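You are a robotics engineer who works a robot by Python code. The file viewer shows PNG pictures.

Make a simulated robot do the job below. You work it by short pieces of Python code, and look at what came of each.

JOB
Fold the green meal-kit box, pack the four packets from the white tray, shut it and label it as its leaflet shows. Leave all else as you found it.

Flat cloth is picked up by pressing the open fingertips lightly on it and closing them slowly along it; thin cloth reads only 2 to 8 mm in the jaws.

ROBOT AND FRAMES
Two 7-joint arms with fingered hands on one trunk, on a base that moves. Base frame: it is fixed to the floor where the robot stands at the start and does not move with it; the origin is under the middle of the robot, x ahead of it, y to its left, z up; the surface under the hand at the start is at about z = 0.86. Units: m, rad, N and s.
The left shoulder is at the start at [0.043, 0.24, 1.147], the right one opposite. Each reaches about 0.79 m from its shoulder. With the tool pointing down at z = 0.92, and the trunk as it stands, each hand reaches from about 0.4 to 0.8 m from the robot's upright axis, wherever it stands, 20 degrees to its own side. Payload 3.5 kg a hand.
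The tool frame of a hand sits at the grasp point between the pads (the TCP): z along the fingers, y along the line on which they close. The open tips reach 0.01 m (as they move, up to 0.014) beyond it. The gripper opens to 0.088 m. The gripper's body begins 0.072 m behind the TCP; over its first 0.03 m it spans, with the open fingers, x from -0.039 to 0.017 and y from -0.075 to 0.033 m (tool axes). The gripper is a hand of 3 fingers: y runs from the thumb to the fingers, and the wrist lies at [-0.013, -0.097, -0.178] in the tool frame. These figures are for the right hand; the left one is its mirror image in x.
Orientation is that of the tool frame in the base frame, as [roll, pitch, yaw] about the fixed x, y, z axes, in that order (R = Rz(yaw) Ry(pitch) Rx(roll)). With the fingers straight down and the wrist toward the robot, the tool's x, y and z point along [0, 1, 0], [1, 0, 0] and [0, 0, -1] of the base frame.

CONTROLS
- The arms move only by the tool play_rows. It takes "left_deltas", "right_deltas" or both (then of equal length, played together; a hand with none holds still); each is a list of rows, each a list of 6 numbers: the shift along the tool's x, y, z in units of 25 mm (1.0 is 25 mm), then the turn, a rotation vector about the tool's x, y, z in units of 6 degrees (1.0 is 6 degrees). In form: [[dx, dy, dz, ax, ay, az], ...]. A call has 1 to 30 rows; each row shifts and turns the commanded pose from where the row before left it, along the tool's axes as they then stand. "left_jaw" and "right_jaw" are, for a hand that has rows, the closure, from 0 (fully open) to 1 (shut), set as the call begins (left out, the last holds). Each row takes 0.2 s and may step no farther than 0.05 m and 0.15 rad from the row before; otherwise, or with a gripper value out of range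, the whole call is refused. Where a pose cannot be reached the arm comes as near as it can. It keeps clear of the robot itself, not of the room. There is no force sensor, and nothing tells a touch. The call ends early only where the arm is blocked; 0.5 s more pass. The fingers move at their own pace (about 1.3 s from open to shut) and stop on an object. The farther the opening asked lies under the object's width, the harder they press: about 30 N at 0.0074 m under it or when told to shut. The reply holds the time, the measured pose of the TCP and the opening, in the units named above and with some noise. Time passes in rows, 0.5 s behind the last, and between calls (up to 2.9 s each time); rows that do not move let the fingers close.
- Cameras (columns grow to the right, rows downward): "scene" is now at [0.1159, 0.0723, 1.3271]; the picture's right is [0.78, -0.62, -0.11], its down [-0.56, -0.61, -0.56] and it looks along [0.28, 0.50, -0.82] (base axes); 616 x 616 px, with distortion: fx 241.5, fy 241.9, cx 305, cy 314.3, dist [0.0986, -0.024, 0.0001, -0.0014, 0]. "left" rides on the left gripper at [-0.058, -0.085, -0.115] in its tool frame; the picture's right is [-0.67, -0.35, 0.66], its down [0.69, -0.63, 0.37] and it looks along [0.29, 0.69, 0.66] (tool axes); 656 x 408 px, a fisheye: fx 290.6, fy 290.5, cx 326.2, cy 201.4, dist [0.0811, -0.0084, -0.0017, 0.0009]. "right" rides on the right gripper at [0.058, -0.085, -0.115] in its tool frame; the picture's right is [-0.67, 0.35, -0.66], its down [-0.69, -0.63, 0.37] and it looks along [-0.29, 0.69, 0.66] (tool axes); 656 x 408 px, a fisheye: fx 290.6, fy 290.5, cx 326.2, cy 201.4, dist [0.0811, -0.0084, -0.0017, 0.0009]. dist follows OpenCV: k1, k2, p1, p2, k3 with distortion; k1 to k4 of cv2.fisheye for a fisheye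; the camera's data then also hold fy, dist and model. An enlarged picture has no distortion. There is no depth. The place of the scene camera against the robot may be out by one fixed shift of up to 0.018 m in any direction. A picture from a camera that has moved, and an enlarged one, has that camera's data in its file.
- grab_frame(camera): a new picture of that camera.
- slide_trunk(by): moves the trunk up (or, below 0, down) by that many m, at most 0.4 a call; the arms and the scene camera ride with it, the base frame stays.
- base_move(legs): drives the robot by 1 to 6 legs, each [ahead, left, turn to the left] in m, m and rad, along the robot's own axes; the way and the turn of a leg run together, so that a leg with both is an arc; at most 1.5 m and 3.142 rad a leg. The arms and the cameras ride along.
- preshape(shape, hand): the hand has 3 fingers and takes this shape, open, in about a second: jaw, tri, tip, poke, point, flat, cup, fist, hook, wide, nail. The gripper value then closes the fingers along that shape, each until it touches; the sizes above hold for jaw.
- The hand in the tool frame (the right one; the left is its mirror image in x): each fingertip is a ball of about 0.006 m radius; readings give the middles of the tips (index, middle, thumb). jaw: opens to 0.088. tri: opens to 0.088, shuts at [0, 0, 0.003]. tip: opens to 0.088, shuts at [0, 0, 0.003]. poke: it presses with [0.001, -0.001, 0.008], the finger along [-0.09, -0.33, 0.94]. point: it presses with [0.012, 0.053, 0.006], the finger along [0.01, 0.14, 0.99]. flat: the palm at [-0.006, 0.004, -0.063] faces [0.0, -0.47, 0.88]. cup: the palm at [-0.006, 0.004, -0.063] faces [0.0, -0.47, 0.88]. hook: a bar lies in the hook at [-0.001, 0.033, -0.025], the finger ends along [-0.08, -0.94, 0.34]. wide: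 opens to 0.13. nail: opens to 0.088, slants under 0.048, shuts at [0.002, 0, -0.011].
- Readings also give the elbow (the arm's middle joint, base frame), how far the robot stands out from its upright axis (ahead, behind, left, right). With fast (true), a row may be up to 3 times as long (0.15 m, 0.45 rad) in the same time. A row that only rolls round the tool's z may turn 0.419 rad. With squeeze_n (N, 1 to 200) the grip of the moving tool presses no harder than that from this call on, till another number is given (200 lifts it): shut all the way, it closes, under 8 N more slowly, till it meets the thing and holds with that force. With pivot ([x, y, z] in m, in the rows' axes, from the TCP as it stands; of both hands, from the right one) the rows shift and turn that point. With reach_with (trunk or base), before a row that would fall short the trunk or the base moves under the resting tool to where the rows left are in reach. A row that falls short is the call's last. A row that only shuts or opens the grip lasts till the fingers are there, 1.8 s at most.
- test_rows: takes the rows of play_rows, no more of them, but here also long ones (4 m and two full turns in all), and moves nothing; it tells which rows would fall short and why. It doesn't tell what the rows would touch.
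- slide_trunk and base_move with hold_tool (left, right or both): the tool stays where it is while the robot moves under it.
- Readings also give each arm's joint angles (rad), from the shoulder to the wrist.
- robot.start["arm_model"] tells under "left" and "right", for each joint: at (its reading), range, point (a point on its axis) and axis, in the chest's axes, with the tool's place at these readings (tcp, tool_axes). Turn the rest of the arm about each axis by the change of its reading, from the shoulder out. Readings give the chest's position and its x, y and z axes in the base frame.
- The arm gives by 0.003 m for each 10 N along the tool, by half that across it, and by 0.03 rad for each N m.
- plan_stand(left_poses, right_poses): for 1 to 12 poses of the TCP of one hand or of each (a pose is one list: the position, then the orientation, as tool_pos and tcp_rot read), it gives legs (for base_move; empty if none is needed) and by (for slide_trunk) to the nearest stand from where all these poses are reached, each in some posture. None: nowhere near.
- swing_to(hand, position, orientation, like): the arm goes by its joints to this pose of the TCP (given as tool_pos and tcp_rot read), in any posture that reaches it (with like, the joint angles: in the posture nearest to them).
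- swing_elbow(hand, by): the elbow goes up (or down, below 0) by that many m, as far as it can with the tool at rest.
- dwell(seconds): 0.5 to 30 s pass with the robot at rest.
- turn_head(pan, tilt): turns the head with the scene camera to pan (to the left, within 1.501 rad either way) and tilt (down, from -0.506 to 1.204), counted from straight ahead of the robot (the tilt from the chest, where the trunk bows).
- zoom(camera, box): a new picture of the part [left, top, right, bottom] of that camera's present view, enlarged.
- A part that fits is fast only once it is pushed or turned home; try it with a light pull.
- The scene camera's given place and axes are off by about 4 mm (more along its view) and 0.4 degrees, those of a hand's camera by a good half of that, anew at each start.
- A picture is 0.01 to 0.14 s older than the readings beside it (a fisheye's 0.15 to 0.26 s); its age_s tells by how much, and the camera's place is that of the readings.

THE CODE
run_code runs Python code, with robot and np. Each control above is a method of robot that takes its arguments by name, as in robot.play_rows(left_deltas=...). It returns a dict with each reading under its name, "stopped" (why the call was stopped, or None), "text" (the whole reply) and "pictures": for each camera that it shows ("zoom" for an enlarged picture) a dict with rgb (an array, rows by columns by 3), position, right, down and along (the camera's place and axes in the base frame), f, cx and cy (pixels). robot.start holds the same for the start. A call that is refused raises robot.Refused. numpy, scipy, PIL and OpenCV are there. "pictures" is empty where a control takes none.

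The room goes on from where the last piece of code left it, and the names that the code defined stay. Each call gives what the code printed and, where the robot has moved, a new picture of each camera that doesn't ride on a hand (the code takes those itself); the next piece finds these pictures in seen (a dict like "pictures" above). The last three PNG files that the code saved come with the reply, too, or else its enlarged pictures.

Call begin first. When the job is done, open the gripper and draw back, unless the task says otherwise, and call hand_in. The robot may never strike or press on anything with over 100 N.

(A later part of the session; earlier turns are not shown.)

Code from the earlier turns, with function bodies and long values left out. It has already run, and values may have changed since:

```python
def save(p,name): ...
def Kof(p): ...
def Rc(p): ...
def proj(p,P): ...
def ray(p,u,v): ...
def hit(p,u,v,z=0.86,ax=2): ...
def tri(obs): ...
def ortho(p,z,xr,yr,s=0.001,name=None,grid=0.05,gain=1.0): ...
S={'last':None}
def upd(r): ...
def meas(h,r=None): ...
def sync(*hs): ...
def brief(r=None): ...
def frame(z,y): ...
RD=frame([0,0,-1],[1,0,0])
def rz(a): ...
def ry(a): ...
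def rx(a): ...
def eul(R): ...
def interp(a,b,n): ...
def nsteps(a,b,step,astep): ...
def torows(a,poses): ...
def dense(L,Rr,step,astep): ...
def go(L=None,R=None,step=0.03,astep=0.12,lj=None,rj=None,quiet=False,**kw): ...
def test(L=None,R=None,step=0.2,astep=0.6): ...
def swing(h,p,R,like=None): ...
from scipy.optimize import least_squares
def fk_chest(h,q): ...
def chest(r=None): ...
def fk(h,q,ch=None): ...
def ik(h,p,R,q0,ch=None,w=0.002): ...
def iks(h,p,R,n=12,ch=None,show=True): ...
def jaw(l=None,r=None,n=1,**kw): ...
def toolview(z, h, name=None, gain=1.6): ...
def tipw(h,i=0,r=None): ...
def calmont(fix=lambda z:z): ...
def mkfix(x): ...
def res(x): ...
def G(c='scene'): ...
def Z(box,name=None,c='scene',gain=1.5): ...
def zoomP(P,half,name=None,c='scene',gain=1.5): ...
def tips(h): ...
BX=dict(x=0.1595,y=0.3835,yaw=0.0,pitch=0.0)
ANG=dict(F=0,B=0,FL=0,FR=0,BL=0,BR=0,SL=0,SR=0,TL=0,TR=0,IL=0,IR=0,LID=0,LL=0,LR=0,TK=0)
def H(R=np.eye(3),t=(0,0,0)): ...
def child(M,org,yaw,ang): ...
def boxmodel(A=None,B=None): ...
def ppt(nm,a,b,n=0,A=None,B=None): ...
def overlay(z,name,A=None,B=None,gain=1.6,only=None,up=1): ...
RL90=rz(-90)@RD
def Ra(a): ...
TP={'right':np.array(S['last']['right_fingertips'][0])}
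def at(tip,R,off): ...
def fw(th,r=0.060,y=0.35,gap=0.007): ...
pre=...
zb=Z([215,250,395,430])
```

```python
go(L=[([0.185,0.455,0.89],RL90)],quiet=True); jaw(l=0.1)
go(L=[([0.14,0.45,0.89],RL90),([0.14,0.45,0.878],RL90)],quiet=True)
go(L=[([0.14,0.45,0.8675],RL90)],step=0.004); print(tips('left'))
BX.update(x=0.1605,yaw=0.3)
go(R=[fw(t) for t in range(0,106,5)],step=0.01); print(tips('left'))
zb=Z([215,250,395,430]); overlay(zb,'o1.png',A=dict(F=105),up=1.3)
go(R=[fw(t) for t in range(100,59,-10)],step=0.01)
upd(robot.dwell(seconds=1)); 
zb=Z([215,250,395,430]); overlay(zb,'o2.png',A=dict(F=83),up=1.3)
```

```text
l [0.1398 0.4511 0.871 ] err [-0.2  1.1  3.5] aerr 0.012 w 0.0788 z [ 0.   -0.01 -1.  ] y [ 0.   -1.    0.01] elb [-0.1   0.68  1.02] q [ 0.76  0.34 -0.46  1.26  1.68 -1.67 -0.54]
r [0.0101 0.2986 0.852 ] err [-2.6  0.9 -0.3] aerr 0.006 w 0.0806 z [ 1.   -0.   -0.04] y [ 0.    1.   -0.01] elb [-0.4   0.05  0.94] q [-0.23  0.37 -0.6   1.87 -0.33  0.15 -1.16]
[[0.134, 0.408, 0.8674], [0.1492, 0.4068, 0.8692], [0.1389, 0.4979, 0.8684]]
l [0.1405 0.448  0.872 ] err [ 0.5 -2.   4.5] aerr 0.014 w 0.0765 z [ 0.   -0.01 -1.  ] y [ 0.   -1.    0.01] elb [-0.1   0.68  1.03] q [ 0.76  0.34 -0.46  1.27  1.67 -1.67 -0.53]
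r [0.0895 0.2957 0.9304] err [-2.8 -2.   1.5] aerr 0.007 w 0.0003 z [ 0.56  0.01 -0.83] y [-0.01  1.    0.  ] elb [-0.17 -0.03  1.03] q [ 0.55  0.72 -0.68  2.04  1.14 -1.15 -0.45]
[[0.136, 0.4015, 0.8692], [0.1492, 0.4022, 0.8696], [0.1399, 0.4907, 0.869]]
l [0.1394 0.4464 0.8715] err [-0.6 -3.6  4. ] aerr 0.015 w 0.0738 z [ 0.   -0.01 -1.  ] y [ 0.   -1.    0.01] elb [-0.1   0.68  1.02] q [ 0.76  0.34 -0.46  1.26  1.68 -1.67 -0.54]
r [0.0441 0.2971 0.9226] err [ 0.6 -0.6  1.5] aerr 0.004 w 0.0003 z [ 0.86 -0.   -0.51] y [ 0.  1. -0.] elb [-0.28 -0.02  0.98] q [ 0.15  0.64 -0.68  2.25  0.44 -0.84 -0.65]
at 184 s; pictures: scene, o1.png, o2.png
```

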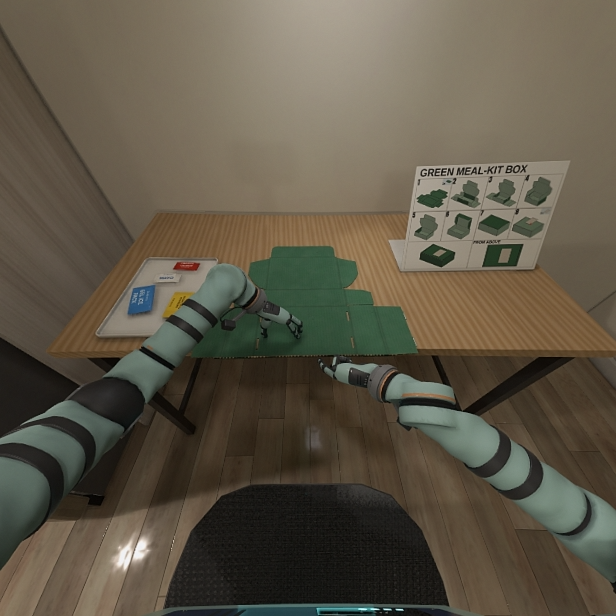

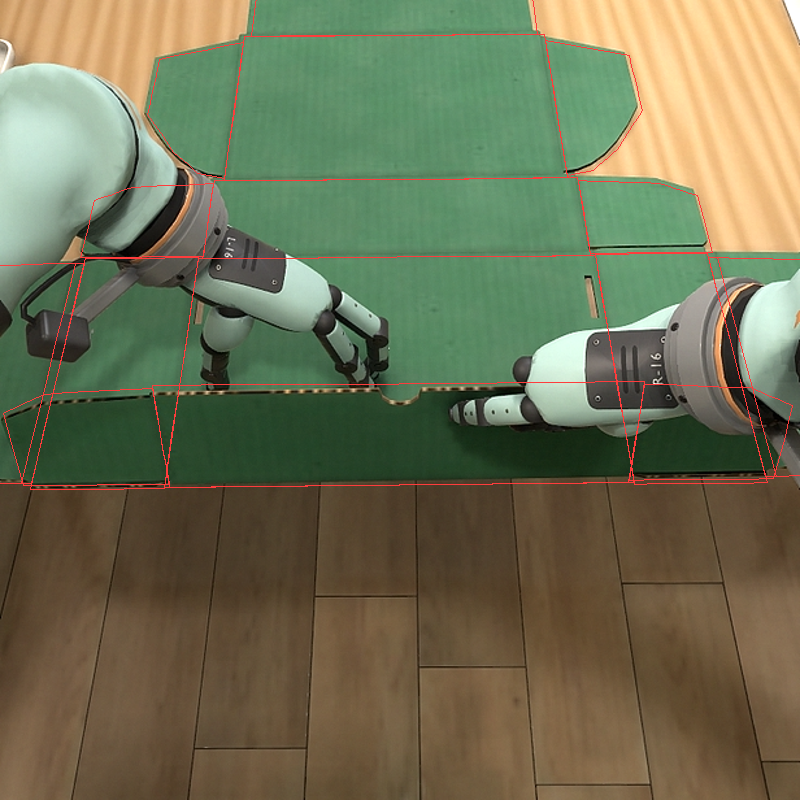

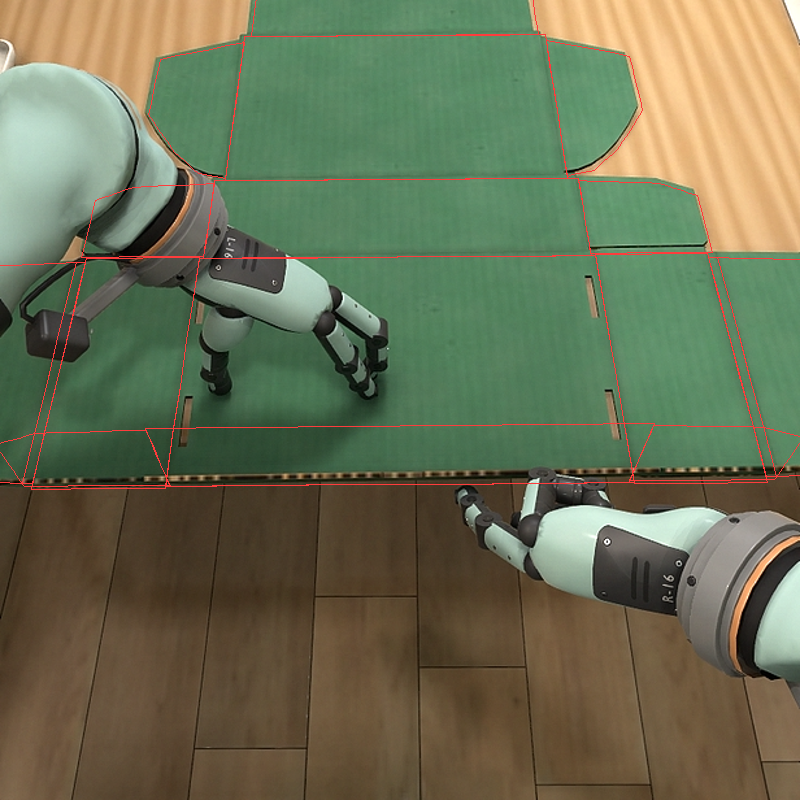

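```python
go(R=[fw(t) for t in range(55,34,-5)],step=0.01)
upd(robot.dwell(seconds=1)); 
BX.update(x=0.1615,y=0.3845,yaw=0.5)
zb=Z([215,250,395,430]); overlay(zb,'o1.png',A=dict(F=55),up=1.3)
save(G('left'),'l.png')
upd(robot.dwell(seconds=10)); 
zb2=Z([215,250,395,430]); overlay(zb2,'o2.png',A=dict(F=55),up=1.3)
```

```text
l [0.14   0.4481 0.872 ] err [ 0.  -1.9  4.5] aerr 0.018 w 0.0807 z [ 0.   -0.02 -1.  ] y [ 0.   -1.    0.02] elb [-0.1   0.68  1.02] q [ 0.76  0.34 -0.46  1.26  1.68 -1.67 -0.54]
r [0.0239 0.2961 0.9025] err [-0.2 -1.6  0.1] aerr 0.003 w 0.0003 z [ 0.95 -0.   -0.32] y [ 0.  1. -0.] elb [-0.34 -0.01  0.96] q [-0.04  0.58 -0.69  2.18  0.08 -0.5  -0.81]
at 197 s; pictures: scene, o1.png, l.png, o2.png
```

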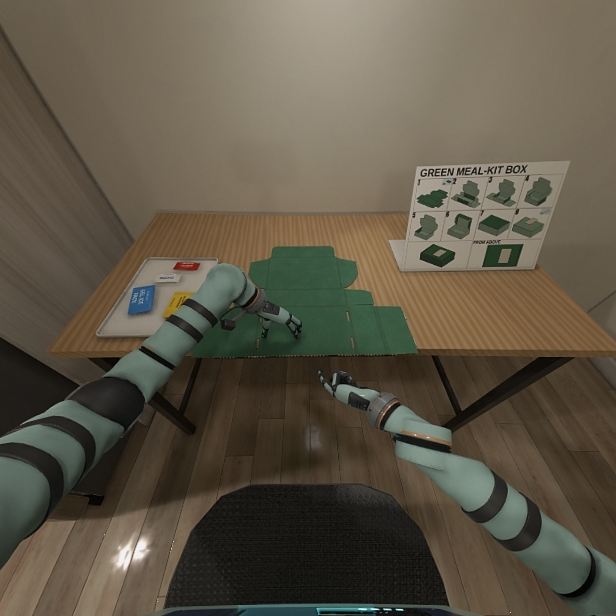

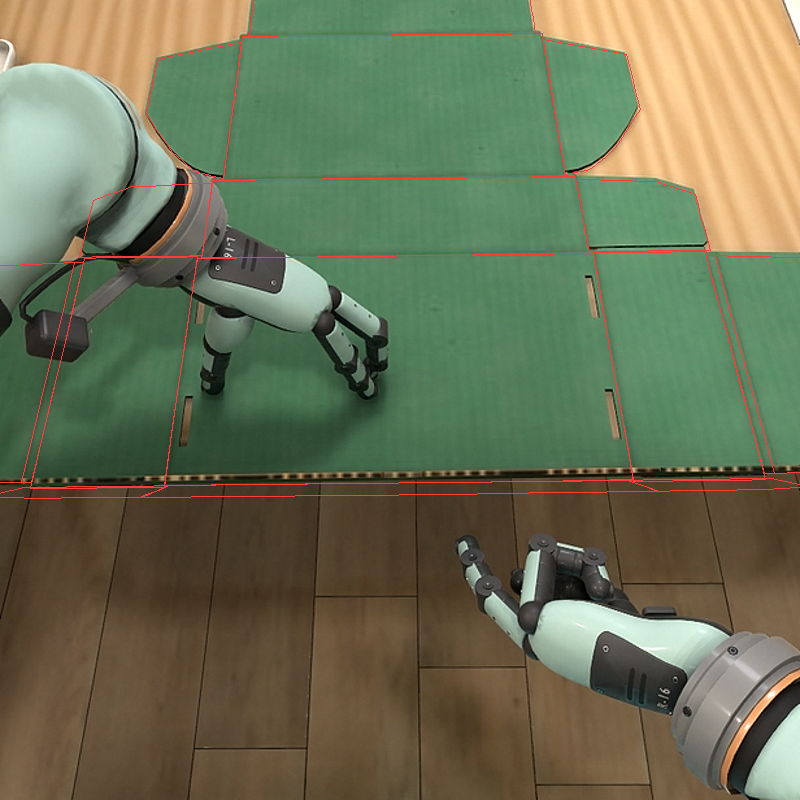

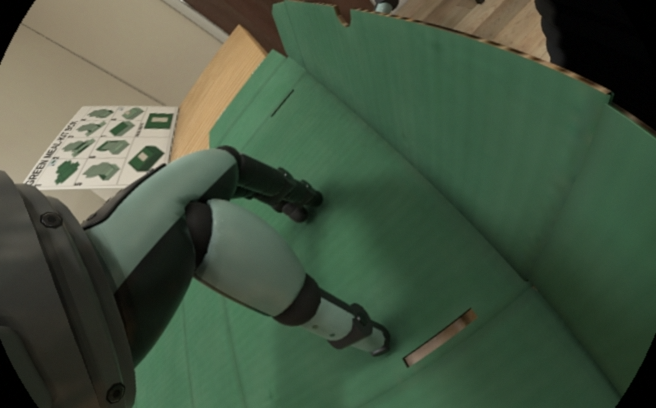

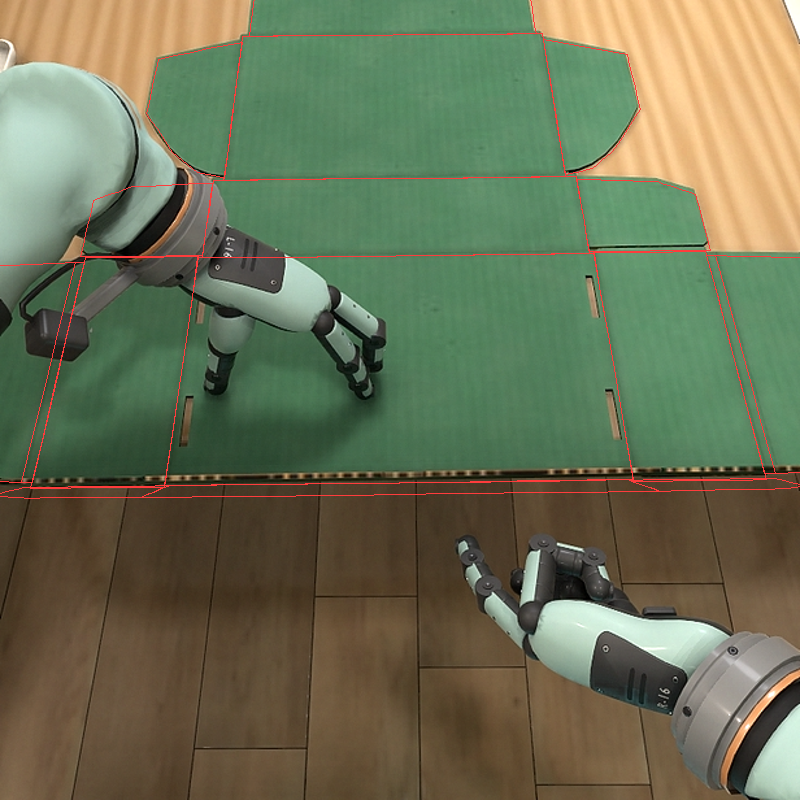

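```python
go(L=[([0.14,0.45,0.885],RL90),([0.168,0.45,0.885],RL90),([0.168,0.45,0.876],RL90)],quiet=True)
go(L=[([0.168,0.45,0.868],RL90)],step=0.004,quiet=True); print(tips('left'))
go(R=[fw(t,y=0.36) for t in range(50,138,5)]+[fw(137,y=0.36)],step=0.01); print(tips('left'))
zb=Z([215,250,395,430]); overlay(zb,'o1.png',A=dict(F=135),up=1.3)
go(R=[fw(t,y=0.36) for t in range(130,64,-5)],step=0.01)
zb=Z([215,250,395,430]); overlay(zb,'o2.png',A=dict(F=85),up=1.3)
```

```text
[[0.1622, 0.4046, 0.8689], [0.1769, 0.4058, 0.8701], [0.1671, 0.4978, 0.8689]]
l [0.1674 0.4505 0.873 ] err [-0.6  0.5  5. ] aerr 0.015 w 0.075 z [ 0.   -0.01 -1.  ] y [ 0.01 -1.    0.01] elb [-0.09  0.66  1.04] q [ 0.85  0.31 -0.44  1.09  1.68 -1.65 -0.63]
r [0.1259 0.3074 0.9135] err [ 0.3 -0.3  2.7] aerr 0.009 w 0.0807 z [ 0.21  0.01 -0.98] y [-0.01  1.    0.01] elb [-0.1   0.01  1.06] q [ 0.79  0.62 -0.72  1.62  1.64 -1.34 -0.47]
[[0.1625, 0.4043, 0.8701], [0.1774, 0.4046, 0.8714], [0.1671, 0.4933, 0.8711]]
l [0.1691 0.4504 0.8714] err [1.1 0.4 3.4] aerr 0.017 w 0.0749 z [ 0.   -0.02 -1.  ] y [ 0.01 -1.    0.02] elb [-0.09  0.66  1.04] q [ 0.85  0.3  -0.44  1.08  1.68 -1.65 -0.64]
r [0.0497 0.3063 0.9228] err [ 0.4 -1.4 -1. ] aerr 0.005 w 0.0807 z [ 0.84  0.   -0.55] y [-0.  1.  0.] elb [-0.26 -0.02  0.98] q [ 0.2   0.62 -0.69  2.22  0.5  -0.9  -0.61]
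at 207 s; pictures: scene, o1.png, o2.png
```

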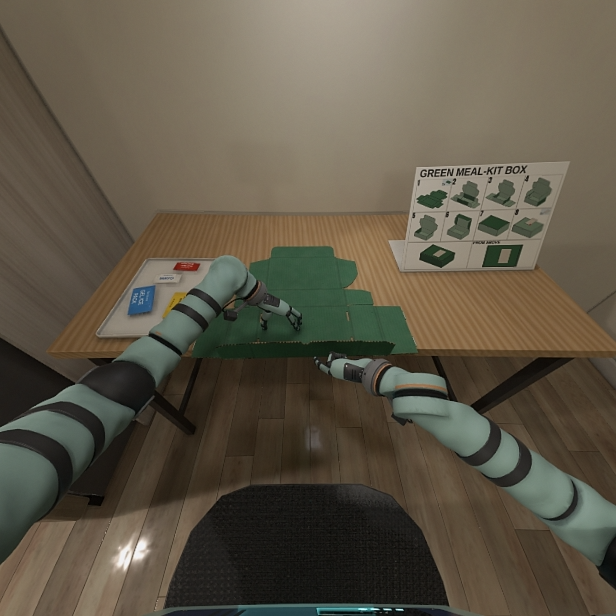

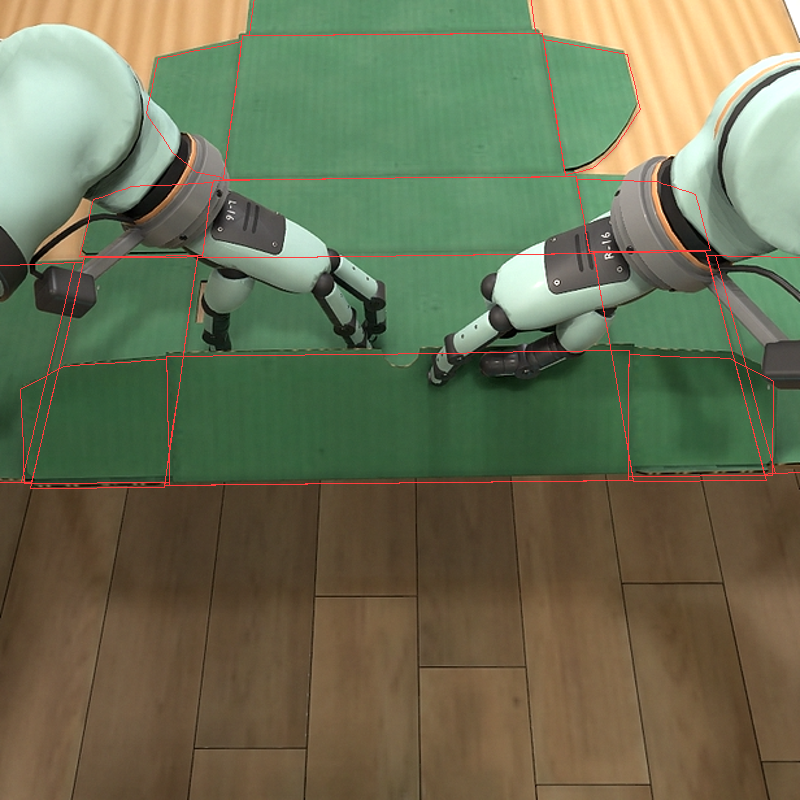

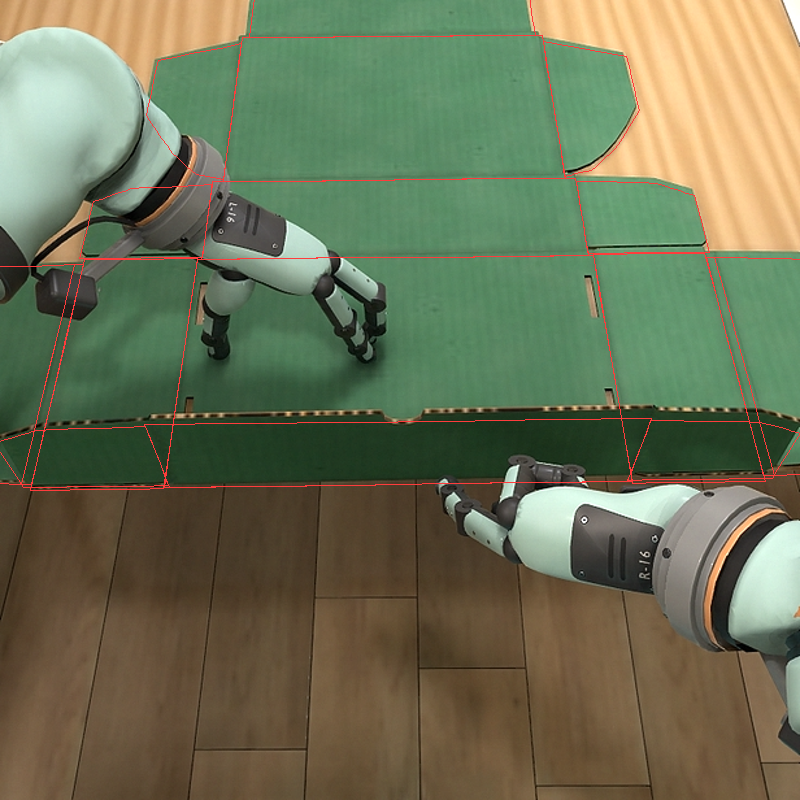

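```python
ANG['F']=88.5
go(L=[([0.168,0.45,0.96],RL90),([0.08,0.55,1.02],rz(-30)@RD)],R=[at([0.02,0.33,0.96],Ra(30),TP['right']),at([0.08,0.16,1.02],Ra(10),TP['right'])],quiet=True)
r=upd(robot.base_move(legs=[[0.12,0,0]])); sync(); brief(); print(r['robot x, y, heading'])
zb=Z([195,265,415,485]); overlay(zb,'o1.png',up=1.5)
```

```text
l [0.2045 0.5499 1.0188] err [0. 0. 0.] aerr 0.000 w 0.0804 z [-0.  0. -1.] y [ 0.87 -0.5  -0.  ] elb [-0.03  0.81  1.06] q [ 0.62  0.79 -0.38  2.18  1.46 -1.86  1.01]
r [0.218  0.1068 1.0221] err [0. 0. 0.] aerr 0.000 w 0.0807 z [ 0.17  0.   -0.99] y [0. 1. 0.] elb [-0.06 -0.12  1.15] q [ 0.66  1.18 -0.43  1.77  2.26 -1.55 -0.64]
[-0.2414, 0.3846, 0.0]
at 212 s; pictures: scene, o1.png
```

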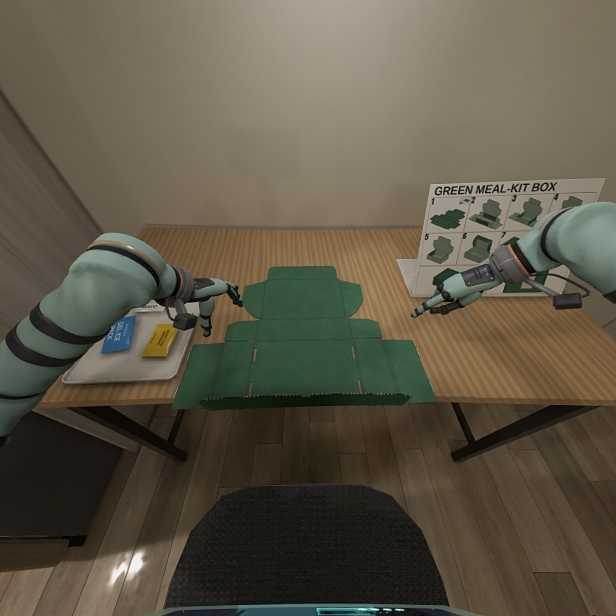

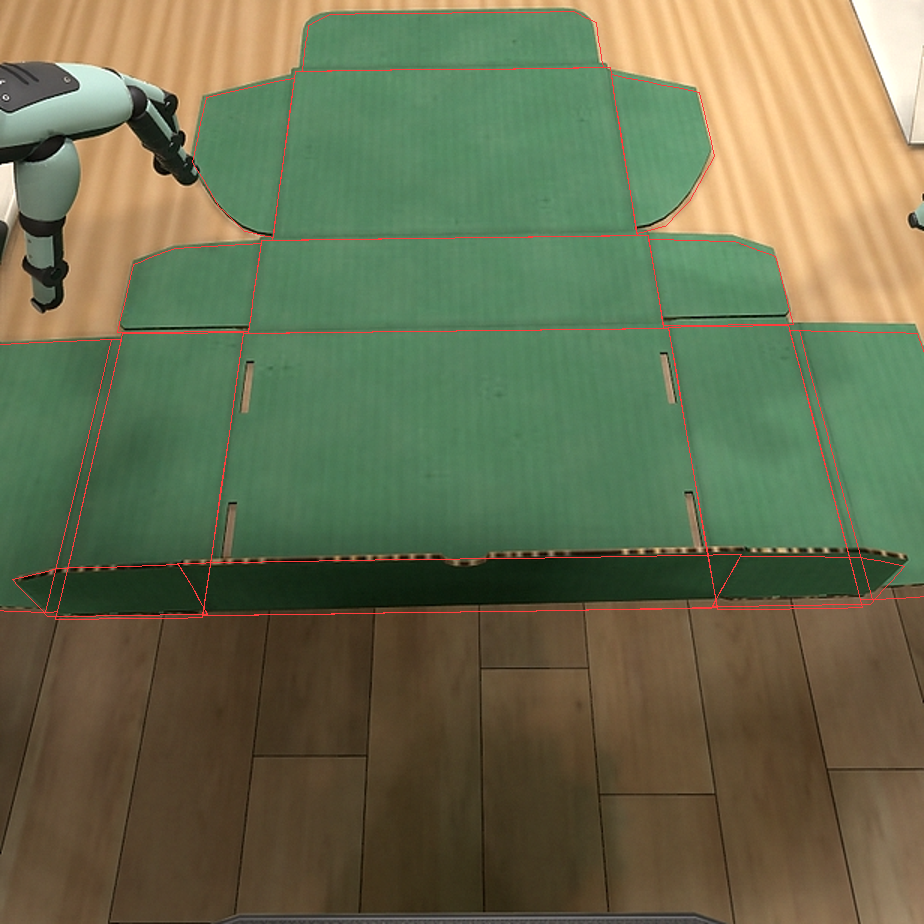

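```python
BX.update(x=0.1625,y=0.3845,yaw=0.9)
pp=np.array([0.0735,0.425,0.914])
def Rside(roll,tilt=20,yawd=0):
    # right finger pointing left (+Y), tilted down; roll turns it about the crease direction with the lid
    return ry(-roll)@rz(-yawd)@frame([0,np.cos(np.radians(tilt)),-np.sin(np.radians(tilt))],[1,0,0])
def lidp(th,ph,a=0.062,d=0.035,gap=0.007,B=None):
    return ppt('LID',a,-(0.1225+d),-gap,A=dict(B=th,LID=ph),B=B)
print(lidp(10,0),lidp(90,25))
rp=[at([0.385,0.17,0.93],Rside(0,25),TP['right']),at([0.385,0.18,0.882],Rside(0,25),TP['right']),at([0.385,0.228,0.882],Rside(0,25),TP['right'])]
rp2=[at(lidp(t,p),Rside(0.3*(t+p),25-0.15*t),TP['right']) for t,p in [(15,3),(30,8),(45,12),(60,16),(75,20),(90,25)]]
test(L=[(pp+[0,0,0.08],RD),(pp,RD)],R=rp+rp2)
```

```text
[0.38808057 0.23052427 0.87889615] [0.23210744 0.22807405 0.99614941]
every row is in reach
left fingertips at the last pose, as now bent (base frame): [[0.117, 0.42, 0.912], [0.117, 0.434, 0.912], [0.025, 0.425, 0.912]]
right fingertips at the last pose, as now bent (base frame): [[0.23, 0.227, 0.997], [0.187, 0.176, 0.955], [0.204, 0.205, 0.987]]
at 212 s; pictures: scene
```

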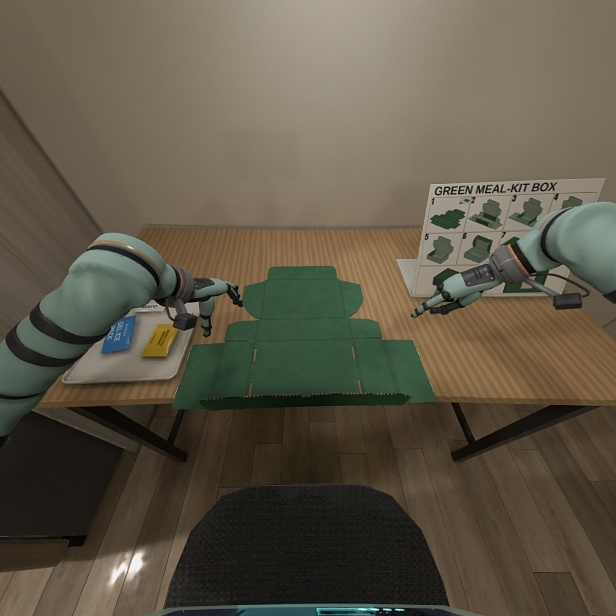

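```python
go(L=[(pp+[0,0,0.08],RD)],lj=0.45,quiet=True)
go(L=[(pp,RD)],R=[rp[0]],step=0.02)
jaw(l=1.0,squeeze_n=15); brief(); print(tips('left'))
def seesaw(a):
    c=np.array([0.101,0,0.861]); Q=ry(-a); return (Q@(pp-c)+c+[0,0,-0.002*min(1,a/4)],Q@RD)
go(L=[seesaw(a) for a in (3,6,9,12,14)],step=0.003,astep=0.03); print(tips('left'))
zb=Z([195,245,415,465]); overlay(zb,'o1.png',B=dict(pitch=14,x=0.101+0.0615*np.cos(np.radians(14)),z=0.862+0.0615*np.sin(np.radians(14))),A=dict(B=-7,LID=-4),up=1.5)
save(G('right'),'r.png')
```

```text
l [0.0714 0.4255 0.9144] err [-2.1  0.5  0.4] aerr 0.005 w 0.0479 z [-0.  0. -1.] y [ 1. -0. -0.] elb [0.04 0.72 1.07] q [ 0.96  0.56 -1.4   2.34  1.23 -2.4   2.67]
r [0.3318 0.1631 0.9204] err [-0.9 -1.5  1.5] aerr 0.003 w 0.0807 z [-0.    0.91 -0.42] y [1. 0. 0.] elb [-0.05 -0.04  1.05] q [ 0.56  0.78 -0.52  1.2   2.34 -0.76  0.11]
l [0.0714 0.4255 0.9143] err [-2.1  0.5  0.3] aerr 0.005 w 0.0 z [-0.  0. -1.] y [ 1. -0. -0.] elb [0.04 0.72 1.07] q [ 0.96  0.56 -1.4   2.34  1.23 -2.4   2.67]
r [0.3319 0.1632 0.9204] err [-0.8 -1.4  1.5] aerr 0.003 w 0.0807 z [-0.    0.91 -0.42] y [1. 0. 0.] elb [-0.05 -0.04  1.05] q [ 0.56  0.78 -0.52  1.2   2.34 -0.76  0.11]
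[[0.0711, 0.4211, 0.9115], [0.073, 0.4356, 0.9129], [0.0619, 0.426, 0.912]]
l [0.0573 0.4249 0.9065] err [-4.2 -0.1  2.7] aerr 0.004 w 0.0 z [ 0.24 -0.   -0.97] y [0.97 0.   0.24] elb [-0.01  0.71  1.01] q [ 0.72  0.48 -1.45  2.36  0.82 -2.58  2.62]
r [0.3302 0.1637 0.9205] err [-2.5 -0.9  1.6] aerr 0.004 w 0.0807 z [ 0.    0.91 -0.42] y [1. 0. 0.] elb [-0.05 -0.04  1.05] q [ 0.56  0.78 -0.52  1.2   2.34 -0.76  0.11]
[[0.0589, 0.4195, 0.9039], [0.0592, 0.4349, 0.906], [0.0486, 0.4254, 0.902]]
at 223 s; pictures: scene, o1.png, r.png
```

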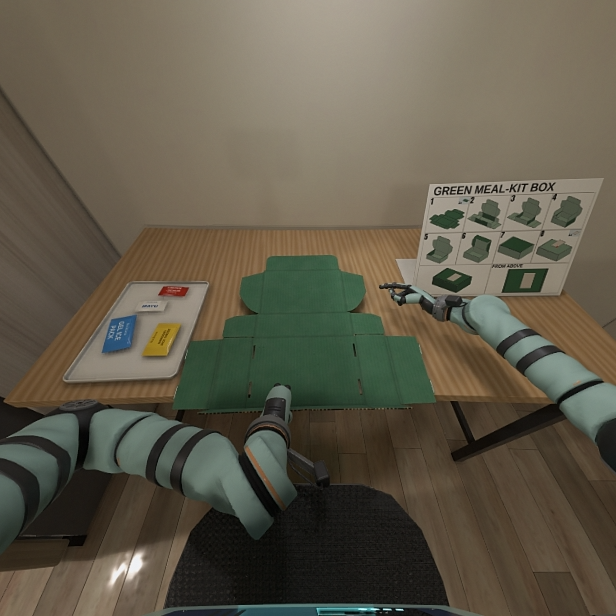

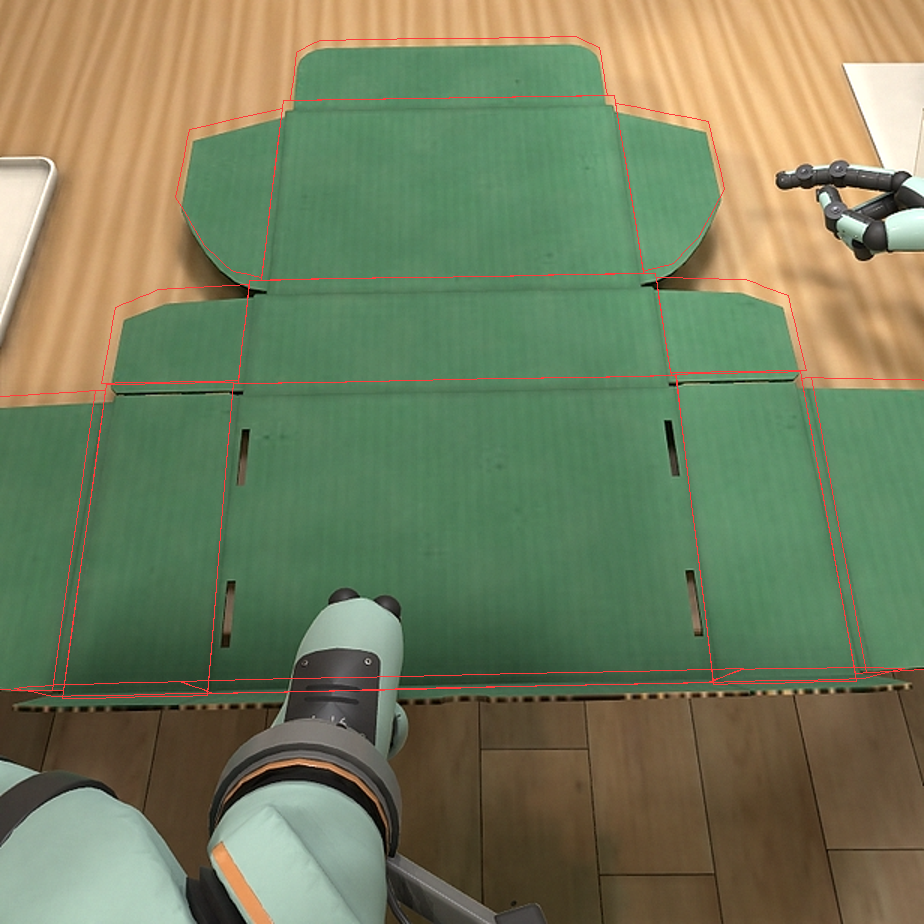

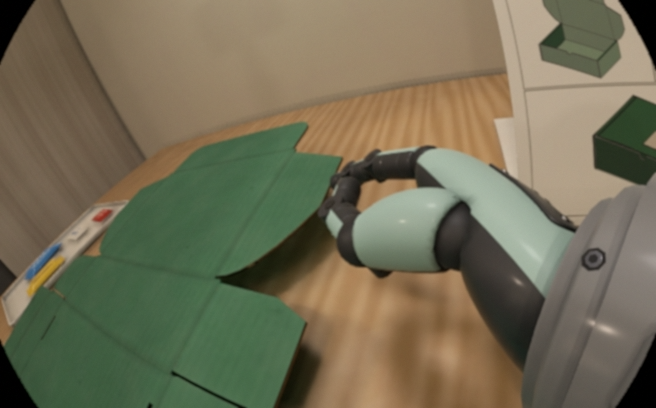

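```python
pr=G('right')
for a,b in [((709,132),(342,156)),((783,307),(307,322)),((645,286),(218,277)),((615,104),(296,151))]:
    X,e=tri([(zb,a[0]/1.5,a[1]/1.5),(pr,*b)]); print(np.round(X,4),np.round(e,4))
```

```text
[0.4627 0.1991 0.9047] [0.0006 0.0006]
[0.3086 0.1728 0.8871] [0.0007 0.0007]
[0.3261 0.2608 0.8899] [0.0003 0.0003]
[0.4922 0.2656 0.9049] [0.0013 0.0013]
at 223 s; pictures: none, as the robot has not moved
```

```python
go(R=[at([0.388,0.18,0.884],Rside(0,25),TP['right'])],step=0.015,quiet=True)
go(R=[at([0.388,0.226,0.884],Rside(0,25),TP['right'])],step=0.008)
print(tips('right'))
go(R=[at([0.388,0.229,0.895],Rside(0,25),TP['right'])],step=0.004,quiet=True)
zoomP([0.36,0.24,0.89],50,'z1.png'); save(G('right'),'r.png')
```

```text
l [0.0572 0.4248 0.906 ] err [-4.3 -0.2  2.2] aerr 0.004 w 0.0 z [ 0.24 -0.   -0.97] y [0.97 0.   0.24] elb [-0.01  0.71  1.01] q [ 0.72  0.48 -1.46  2.36  0.82 -2.58  2.62]
r [0.3345 0.219  0.8749] err [-1.2 -1.6  2. ] aerr 0.004 w 0.0807 z [ 0.    0.91 -0.42] y [ 1. -0.  0.] elb [-0.03 -0.    1.02] q [ 0.58  0.63 -0.57  1.1   2.29 -0.68  0.  ]
[[0.3879, 0.2236, 0.8844], [0.3276, 0.1731, 0.888], [0.3601, 0.2036, 0.8972]]
at 227 s; pictures: scene, z1.png, r.png
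```

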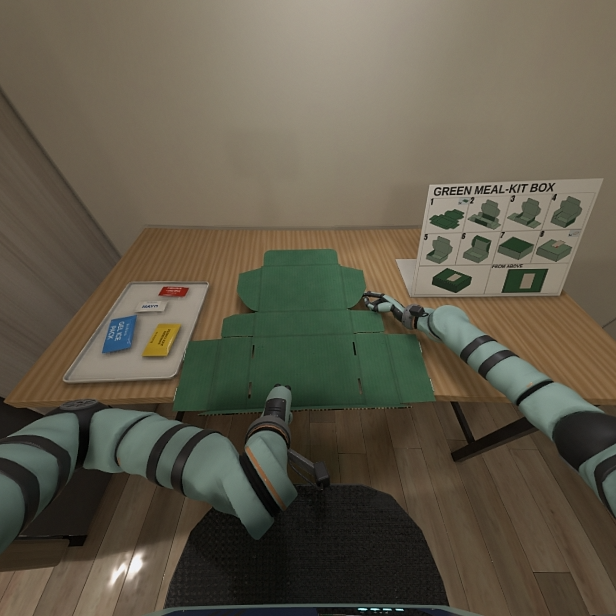

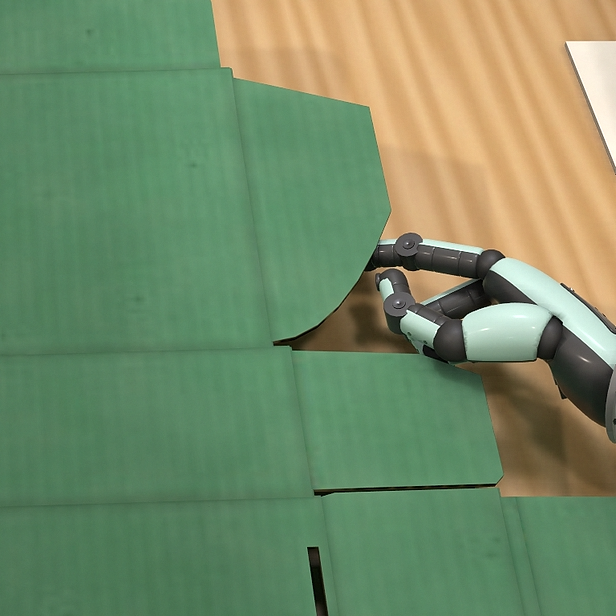

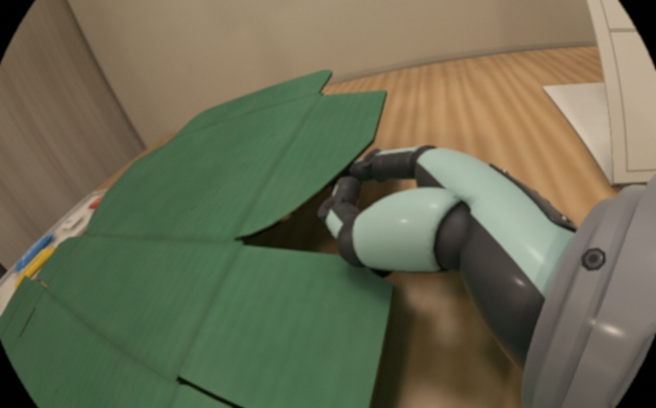

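```python
go(R=[at([0.395,0.229,0.895],Rside(0,22,-18),TP['right'])],step=0.004,astep=0.05,quiet=True)
go(L=[seesaw(a) for a in (12,9,6,3,0)]+[(pp+[0.005,0,0],RD)],step=0.003,astep=0.04,quiet=True)
jaw(l=0.45); 
go(L=[(pp+[0.005,0,0.045],RD)],quiet=True); jaw(l=0.1,squeeze_n=200)
zb=Z([195,245,415,465]); overlay(zb,'o1.png',A=dict(B=12,LID=0),up=1.5)
save(G('right'),'r.png'); brief()
```

```text
l [0.0763 0.424  0.9589] err [-2.2 -1.  -0.1] aerr 0.004 w 0.08 z [ 0. -0. -1.] y [ 1. -0.  0.] elb [0.01 0.7  1.03] q [ 0.77  0.44 -1.1   2.39  1.51 -2.85  2.73]
r [0.3453 0.2084 0.8851] err [-1.4  0.1  1.4] aerr 0.004 w 0.0807 z [-0.28  0.88 -0.38] y [0.95 0.31 0.  ] elb [0.06 0.08 1.08] q [ 0.95  0.34  0.27  0.24  1.93 -1.59 -0.12]
at 236 s; pictures: scene, o1.png, r.png
```

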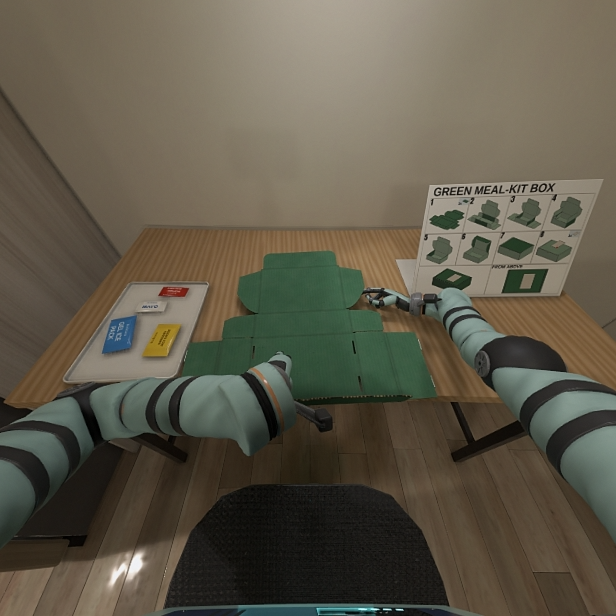

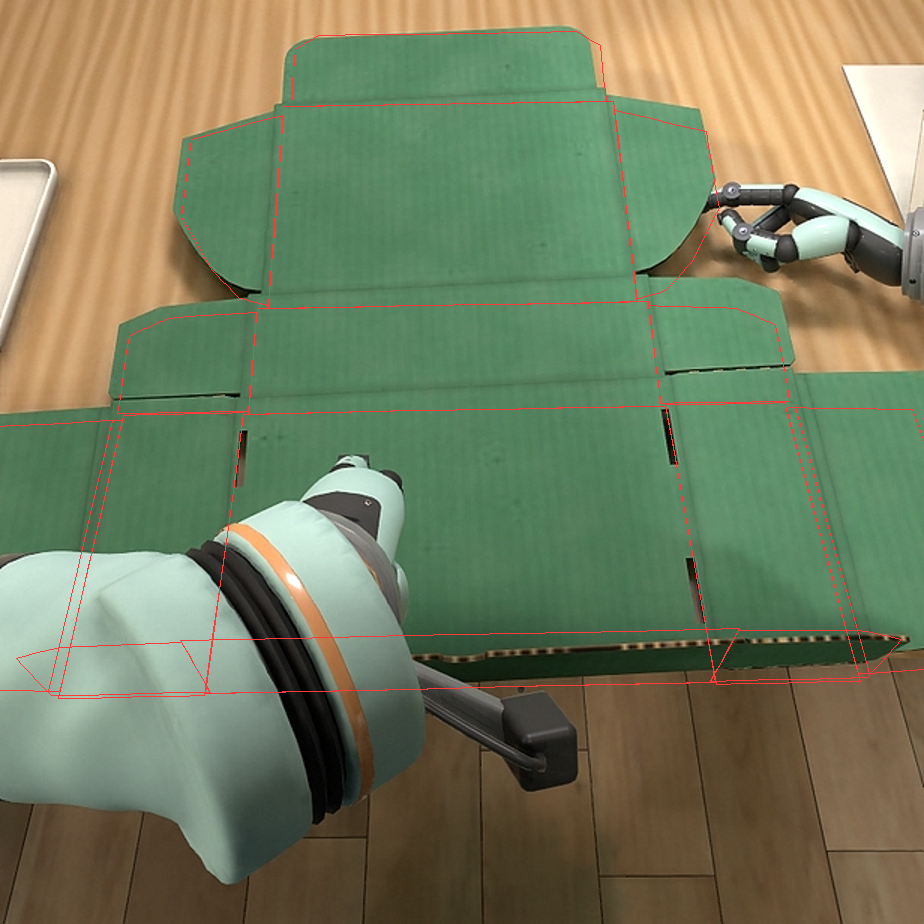

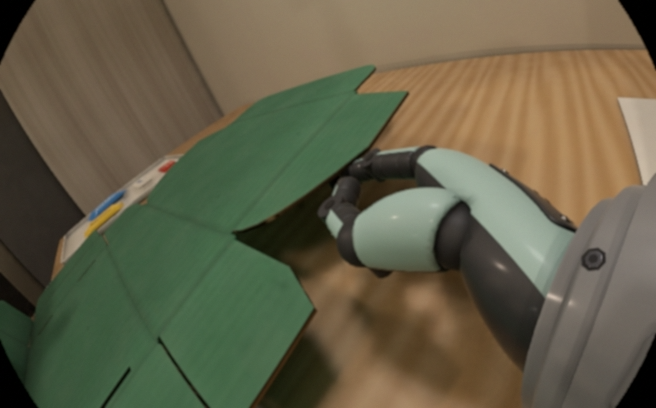

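```python
RLh=rz(-50)@RD; hp=np.array([0.175,0.405,0.868])
go(L=[([0.10,0.425,0.965],rz(-20)@RD),(hp+[0,0,0.09],RLh),(hp+[0,0,0.04],RLh)],quiet=True)
go(L=[(hp,RLh)],step=0.004); print(tips('left'),tips('right'))
zb=Z([195,245,415,465]); overlay(zb,'o1.png',A=dict(B=15,LID=3),up=1.5)
save(G('right'),'r.png')
```

```text
l [0.1736 0.4046 0.8715] err [-1.4 -0.4  3.5] aerr 0.012 w 0.0794 z [ 0.01 -0.   -1.  ] y [ 0.64 -0.76  0.01] elb [-0.    0.75  1.03] q [ 0.71  0.6  -0.98  1.91  0.98 -1.26  0.74]
r [0.3451 0.2085 0.8853] err [-1.6  0.2  1.6] aerr 0.005 w 0.0807 z [-0.28  0.88 -0.38] y [ 0.95  0.3  -0.  ] elb [0.06 0.08 1.08] q [ 0.95  0.35  0.27  0.24  1.93 -1.59 -0.11]
[[0.1994, 0.3665, 0.8693], [0.2092, 0.3758, 0.869], [0.1438, 0.4394, 0.8684]] [[0.3937, 0.2289, 0.896], [0.3528, 0.1621, 0.8961], [0.3746, 0.2006, 0.9067]]
at 241 s; pictures: scene, o1.png, r.png
```

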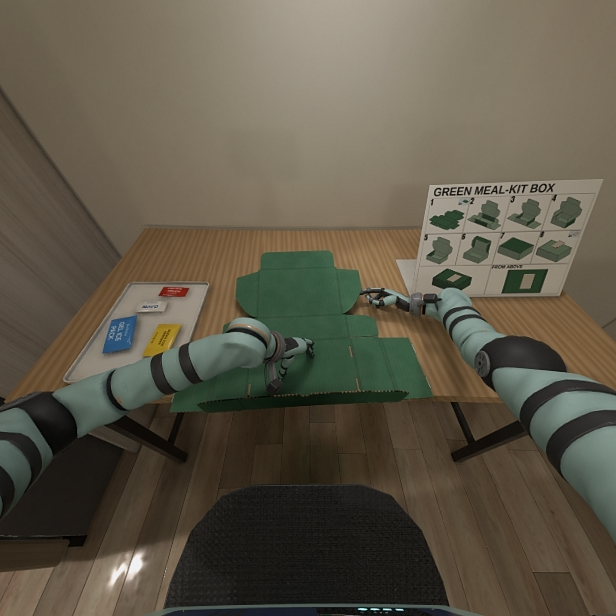

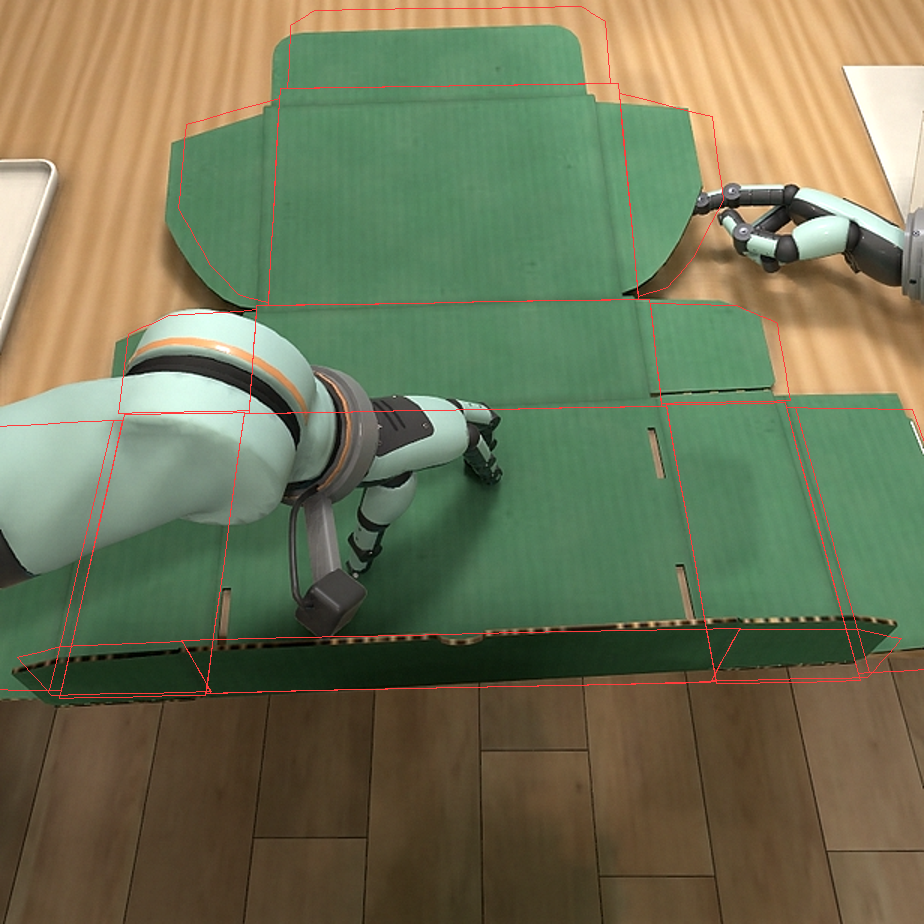

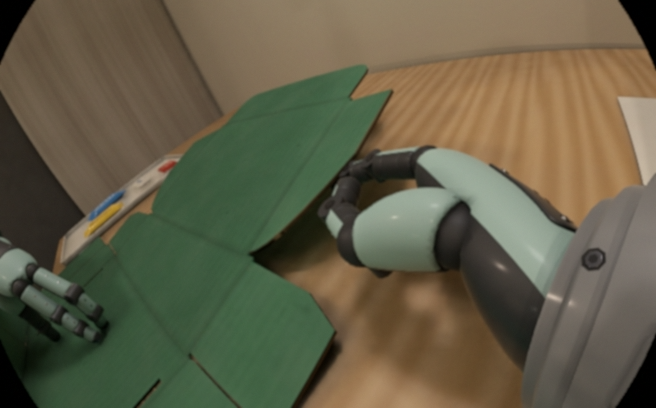

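```python
def fitbox(obs,free=('x','y','yaw'),angs=(),A=None,apply=True):
    A0={**ANG,**(A or {})}
    def unpack(x): return {**A0,**dict(zip(angs,x[len(free):]))},{**BX,**dict(zip(free,x[:len(free)]))}
    def f(x):
        A_,B_=unpack(x); P=boxmodel(A_,B_); o=[]
        for z,nm,a,b,u,v in obs:
            X=(P[nm][0]@np.array([a,b,0.0007,1]))[:3]; o+=list((proj(z,X)[0]-[u,v])*np.linalg.norm(X-z['position'])/z['f']*1000)
        return np.array(o)
    x0=[BX.get(k,0.862) for k in free]+[A0[k] for k in angs]
    s=least_squares(f,x0,x_scale=[0.001 if k in('x','y','z') else 0.3 for k in free]+[1]*len(angs))
    A_,B_=unpack(s.x); print({k:round(float(B_[k]),4) for k in free},{k:round(float(A_[k]),1) for k in angs},'res mm',np.round(f(s.x),1))
    if apply:
        BX.update(B_); ANG.update({k:A_[k] for k in angs})
    return A_,B_
def O(z,s,lst): return [(z,nm,a,b,(u+0.5)/s-0.5,(v+0.5)/s-0.5) for nm,a,b,u,v in lst]
fitbox(O(zb,1.5,[('base',0.0635,-0.1275,651,428),('base',0.0285,-0.1275,661,478),('base',-0.0285,-0.1275,680,565),('base',-0.0285,0.1275,227,589),('LID',0.169,-0.1225,594,95),('LID',0.169,0.1225,264,107),('LID',0,-0.1225,623,295),('LR',0.065,0.14,687,109)]),angs=('B','LID','LR'),A=dict(B=15))
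```

```text
{'x': 0.1652, 'y': 0.3884, 'yaw': 2.836} {'B': 11.1, 'LID': 1.6, 'LR': 15.1} res mm [ 0.6 -0.1  0.7 -0.6  0.3  0.2 -1.3  0.  -0.2  0.1 -0.  -0.  -0.5 -0.1
  0.3 -0. ]
at 241 s; pictures: none, as the robot has not moved
```

```python
TH=[11,20,30,45,60,75,90,100]; PH=[1.6,3,5,9,13,17,22,25]; TI=[20,16,13,9,6,5,5,5]; RO=[0,4,10,20,30,36,40,42]; DD=[0.036,0.028,0.022,0.02,0.02,0.02,0.02,0.02]
def s1(t):
    f=lambda a:np.interp(t,TH,a)
    return at(lidp(t,f(PH),a=0.068,d=f(DD),gap=0.001),Rside(f(RO),f(TI),-18),TP['right'])
def armcheck(h,poses):
    q=np.array(S['last'][h+'_joint angles'])
    for p,R in poses:
        q,e=ik(h,p,R,q); pts=fk(h,q)[2]; print(np.round(p,3),'e %.4f'%e,'q',np.round(q,2),'elb',np.round(pts[3],2),'wr',np.round(pts[5],3),np.round(pts[6],3))
armcheck('right',[s1(t) for t in TH])
test(R=[s1(t) for t in TH])
```

```text
[0.352 0.221 0.879] e 0.0091 q [ 0.97  0.32  0.29  0.19  1.91 -1.54 -0.16] elb [0.06 0.09 1.08] wr [0.302 0.031 0.934] [0.322 0.08  0.918]
[0.345 0.229 0.898] e 0.0020 q [ 0.97  0.31  0.35  0.19  1.96 -1.61 -0.17] elb [0.06 0.09 1.08] wr [0.302 0.034 0.934] [0.322 0.084 0.923]
[0.334 0.235 0.917] e 0.0001 q [ 0.8   0.24  0.35  0.57  2.01 -1.66 -0.03] elb [0.03 0.09 1.03] wr [0.292 0.038 0.938] [0.312 0.089 0.931]
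[0.311 0.237 0.941] e 0.0000 q [ 0.67  0.19  0.36  0.84  2.11 -1.72 -0.01] elb [-0.   0.1  1. ] wr [0.271 0.038 0.943] [0.29  0.089 0.943]
[0.281 0.236 0.956] e 0.0000 q [ 0.57  0.15  0.38  1.03  2.21 -1.79 -0.04] elb [-0.03  0.1   0.98] wr [0.246 0.036 0.943] [0.264 0.088 0.948]
[0.244 0.234 0.964] e 0.0000 q [ 0.45  0.12  0.37  1.22  2.27 -1.83 -0.04] elb [-0.06  0.11  0.96] wr [0.213 0.034 0.944] [0.23  0.086 0.951]
[0.205 0.232 0.959] e 0.0000 q [ 0.33  0.08  0.37  1.38  2.31 -1.87 -0.05] elb [-0.1   0.11  0.94] wr [0.174 0.032 0.938] [0.191 0.084 0.946]
[0.179 0.23  0.95 ] e 0.0000 q [ 0.25  0.07  0.37  1.45  2.35 -1.9  -0.07] elb [-0.12  0.12  0.94] wr [0.15  0.031 0.927] [0.166 0.083 0.936]
right hand would fall short: row 1 (row 1: the arm is stretched; short by 0.015 m and 0.035 rad; another posture of the arm reaches the last pose; with reach_with the robot looks for a place from which the rows are in reach)
right fingertips at the last pose, as now bent (base frame): [[0.205, 0.246, 0.991], [0.186, 0.181, 0.954], [0.189, 0.217, 0.983]]
at 241 s; pictures: scene
```

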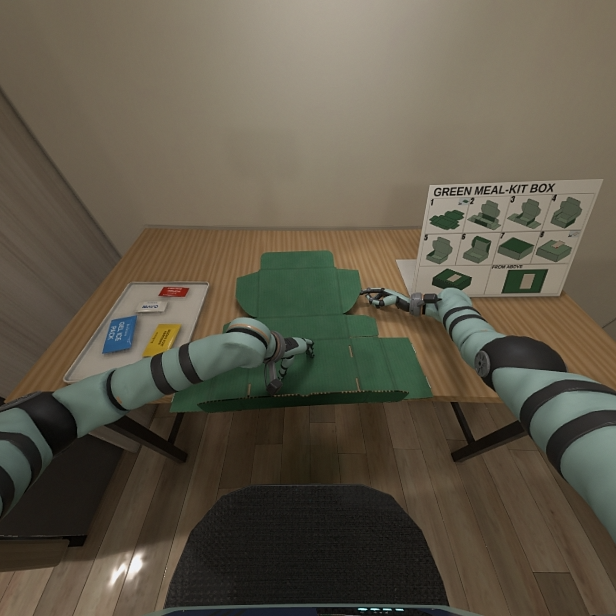

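```python
RO=[0,4,10,19,27,31,33,33]
def s1(t):
    f=lambda a:np.interp(t,TH,a)
    return at(lidp(t,f(PH),a=np.interp(t,[11,40],[0.062,0.066]),d=f(DD),gap=0.001),Rside(f(RO),f(TI),np.interp(t,[11,30],[-12,-16])),TP['right'])
go(R=[s1(t) for t in (14,17,20,25,30,37,45)],step=0.006,astep=0.05); print(tips('left'),tips('right'))
zb=Z([195,245,415,465]); overlay(zb,'o1.png',A=dict(B=45,LID=9,LR=15),up=1.5)
save(G('right'),'r.png')
```

```text
l [0.1743 0.4054 0.8704] err [-0.7  0.4  2.4] aerr 0.016 w 0.0793 z [ 0.01 -0.01 -1.  ] y [ 0.65 -0.76  0.01] elb [-0.    0.75  1.03] q [ 0.71  0.6  -0.98  1.91  0.98 -1.26  0.74]
r [0.3071 0.2385 0.9397] err [-1.5 -0.  -0.5] aerr 0.008 w 0.0001 z [-0.2   0.95 -0.24] y [0.91 0.27 0.31] elb [-0.02  0.11  0.99] q [ 0.62  0.16  0.38  0.95  2.06 -1.68  0.04]
[[0.2003, 0.3674, 0.8682], [0.2131, 0.3767, 0.8687], [0.1443, 0.4401, 0.8672]] [[0.3503, 0.2538, 0.9669], [0.313, 0.1906, 0.9419], [0.3285, 0.2261, 0.9665]]
at 245 s; pictures: scene, o1.png, r.png
```

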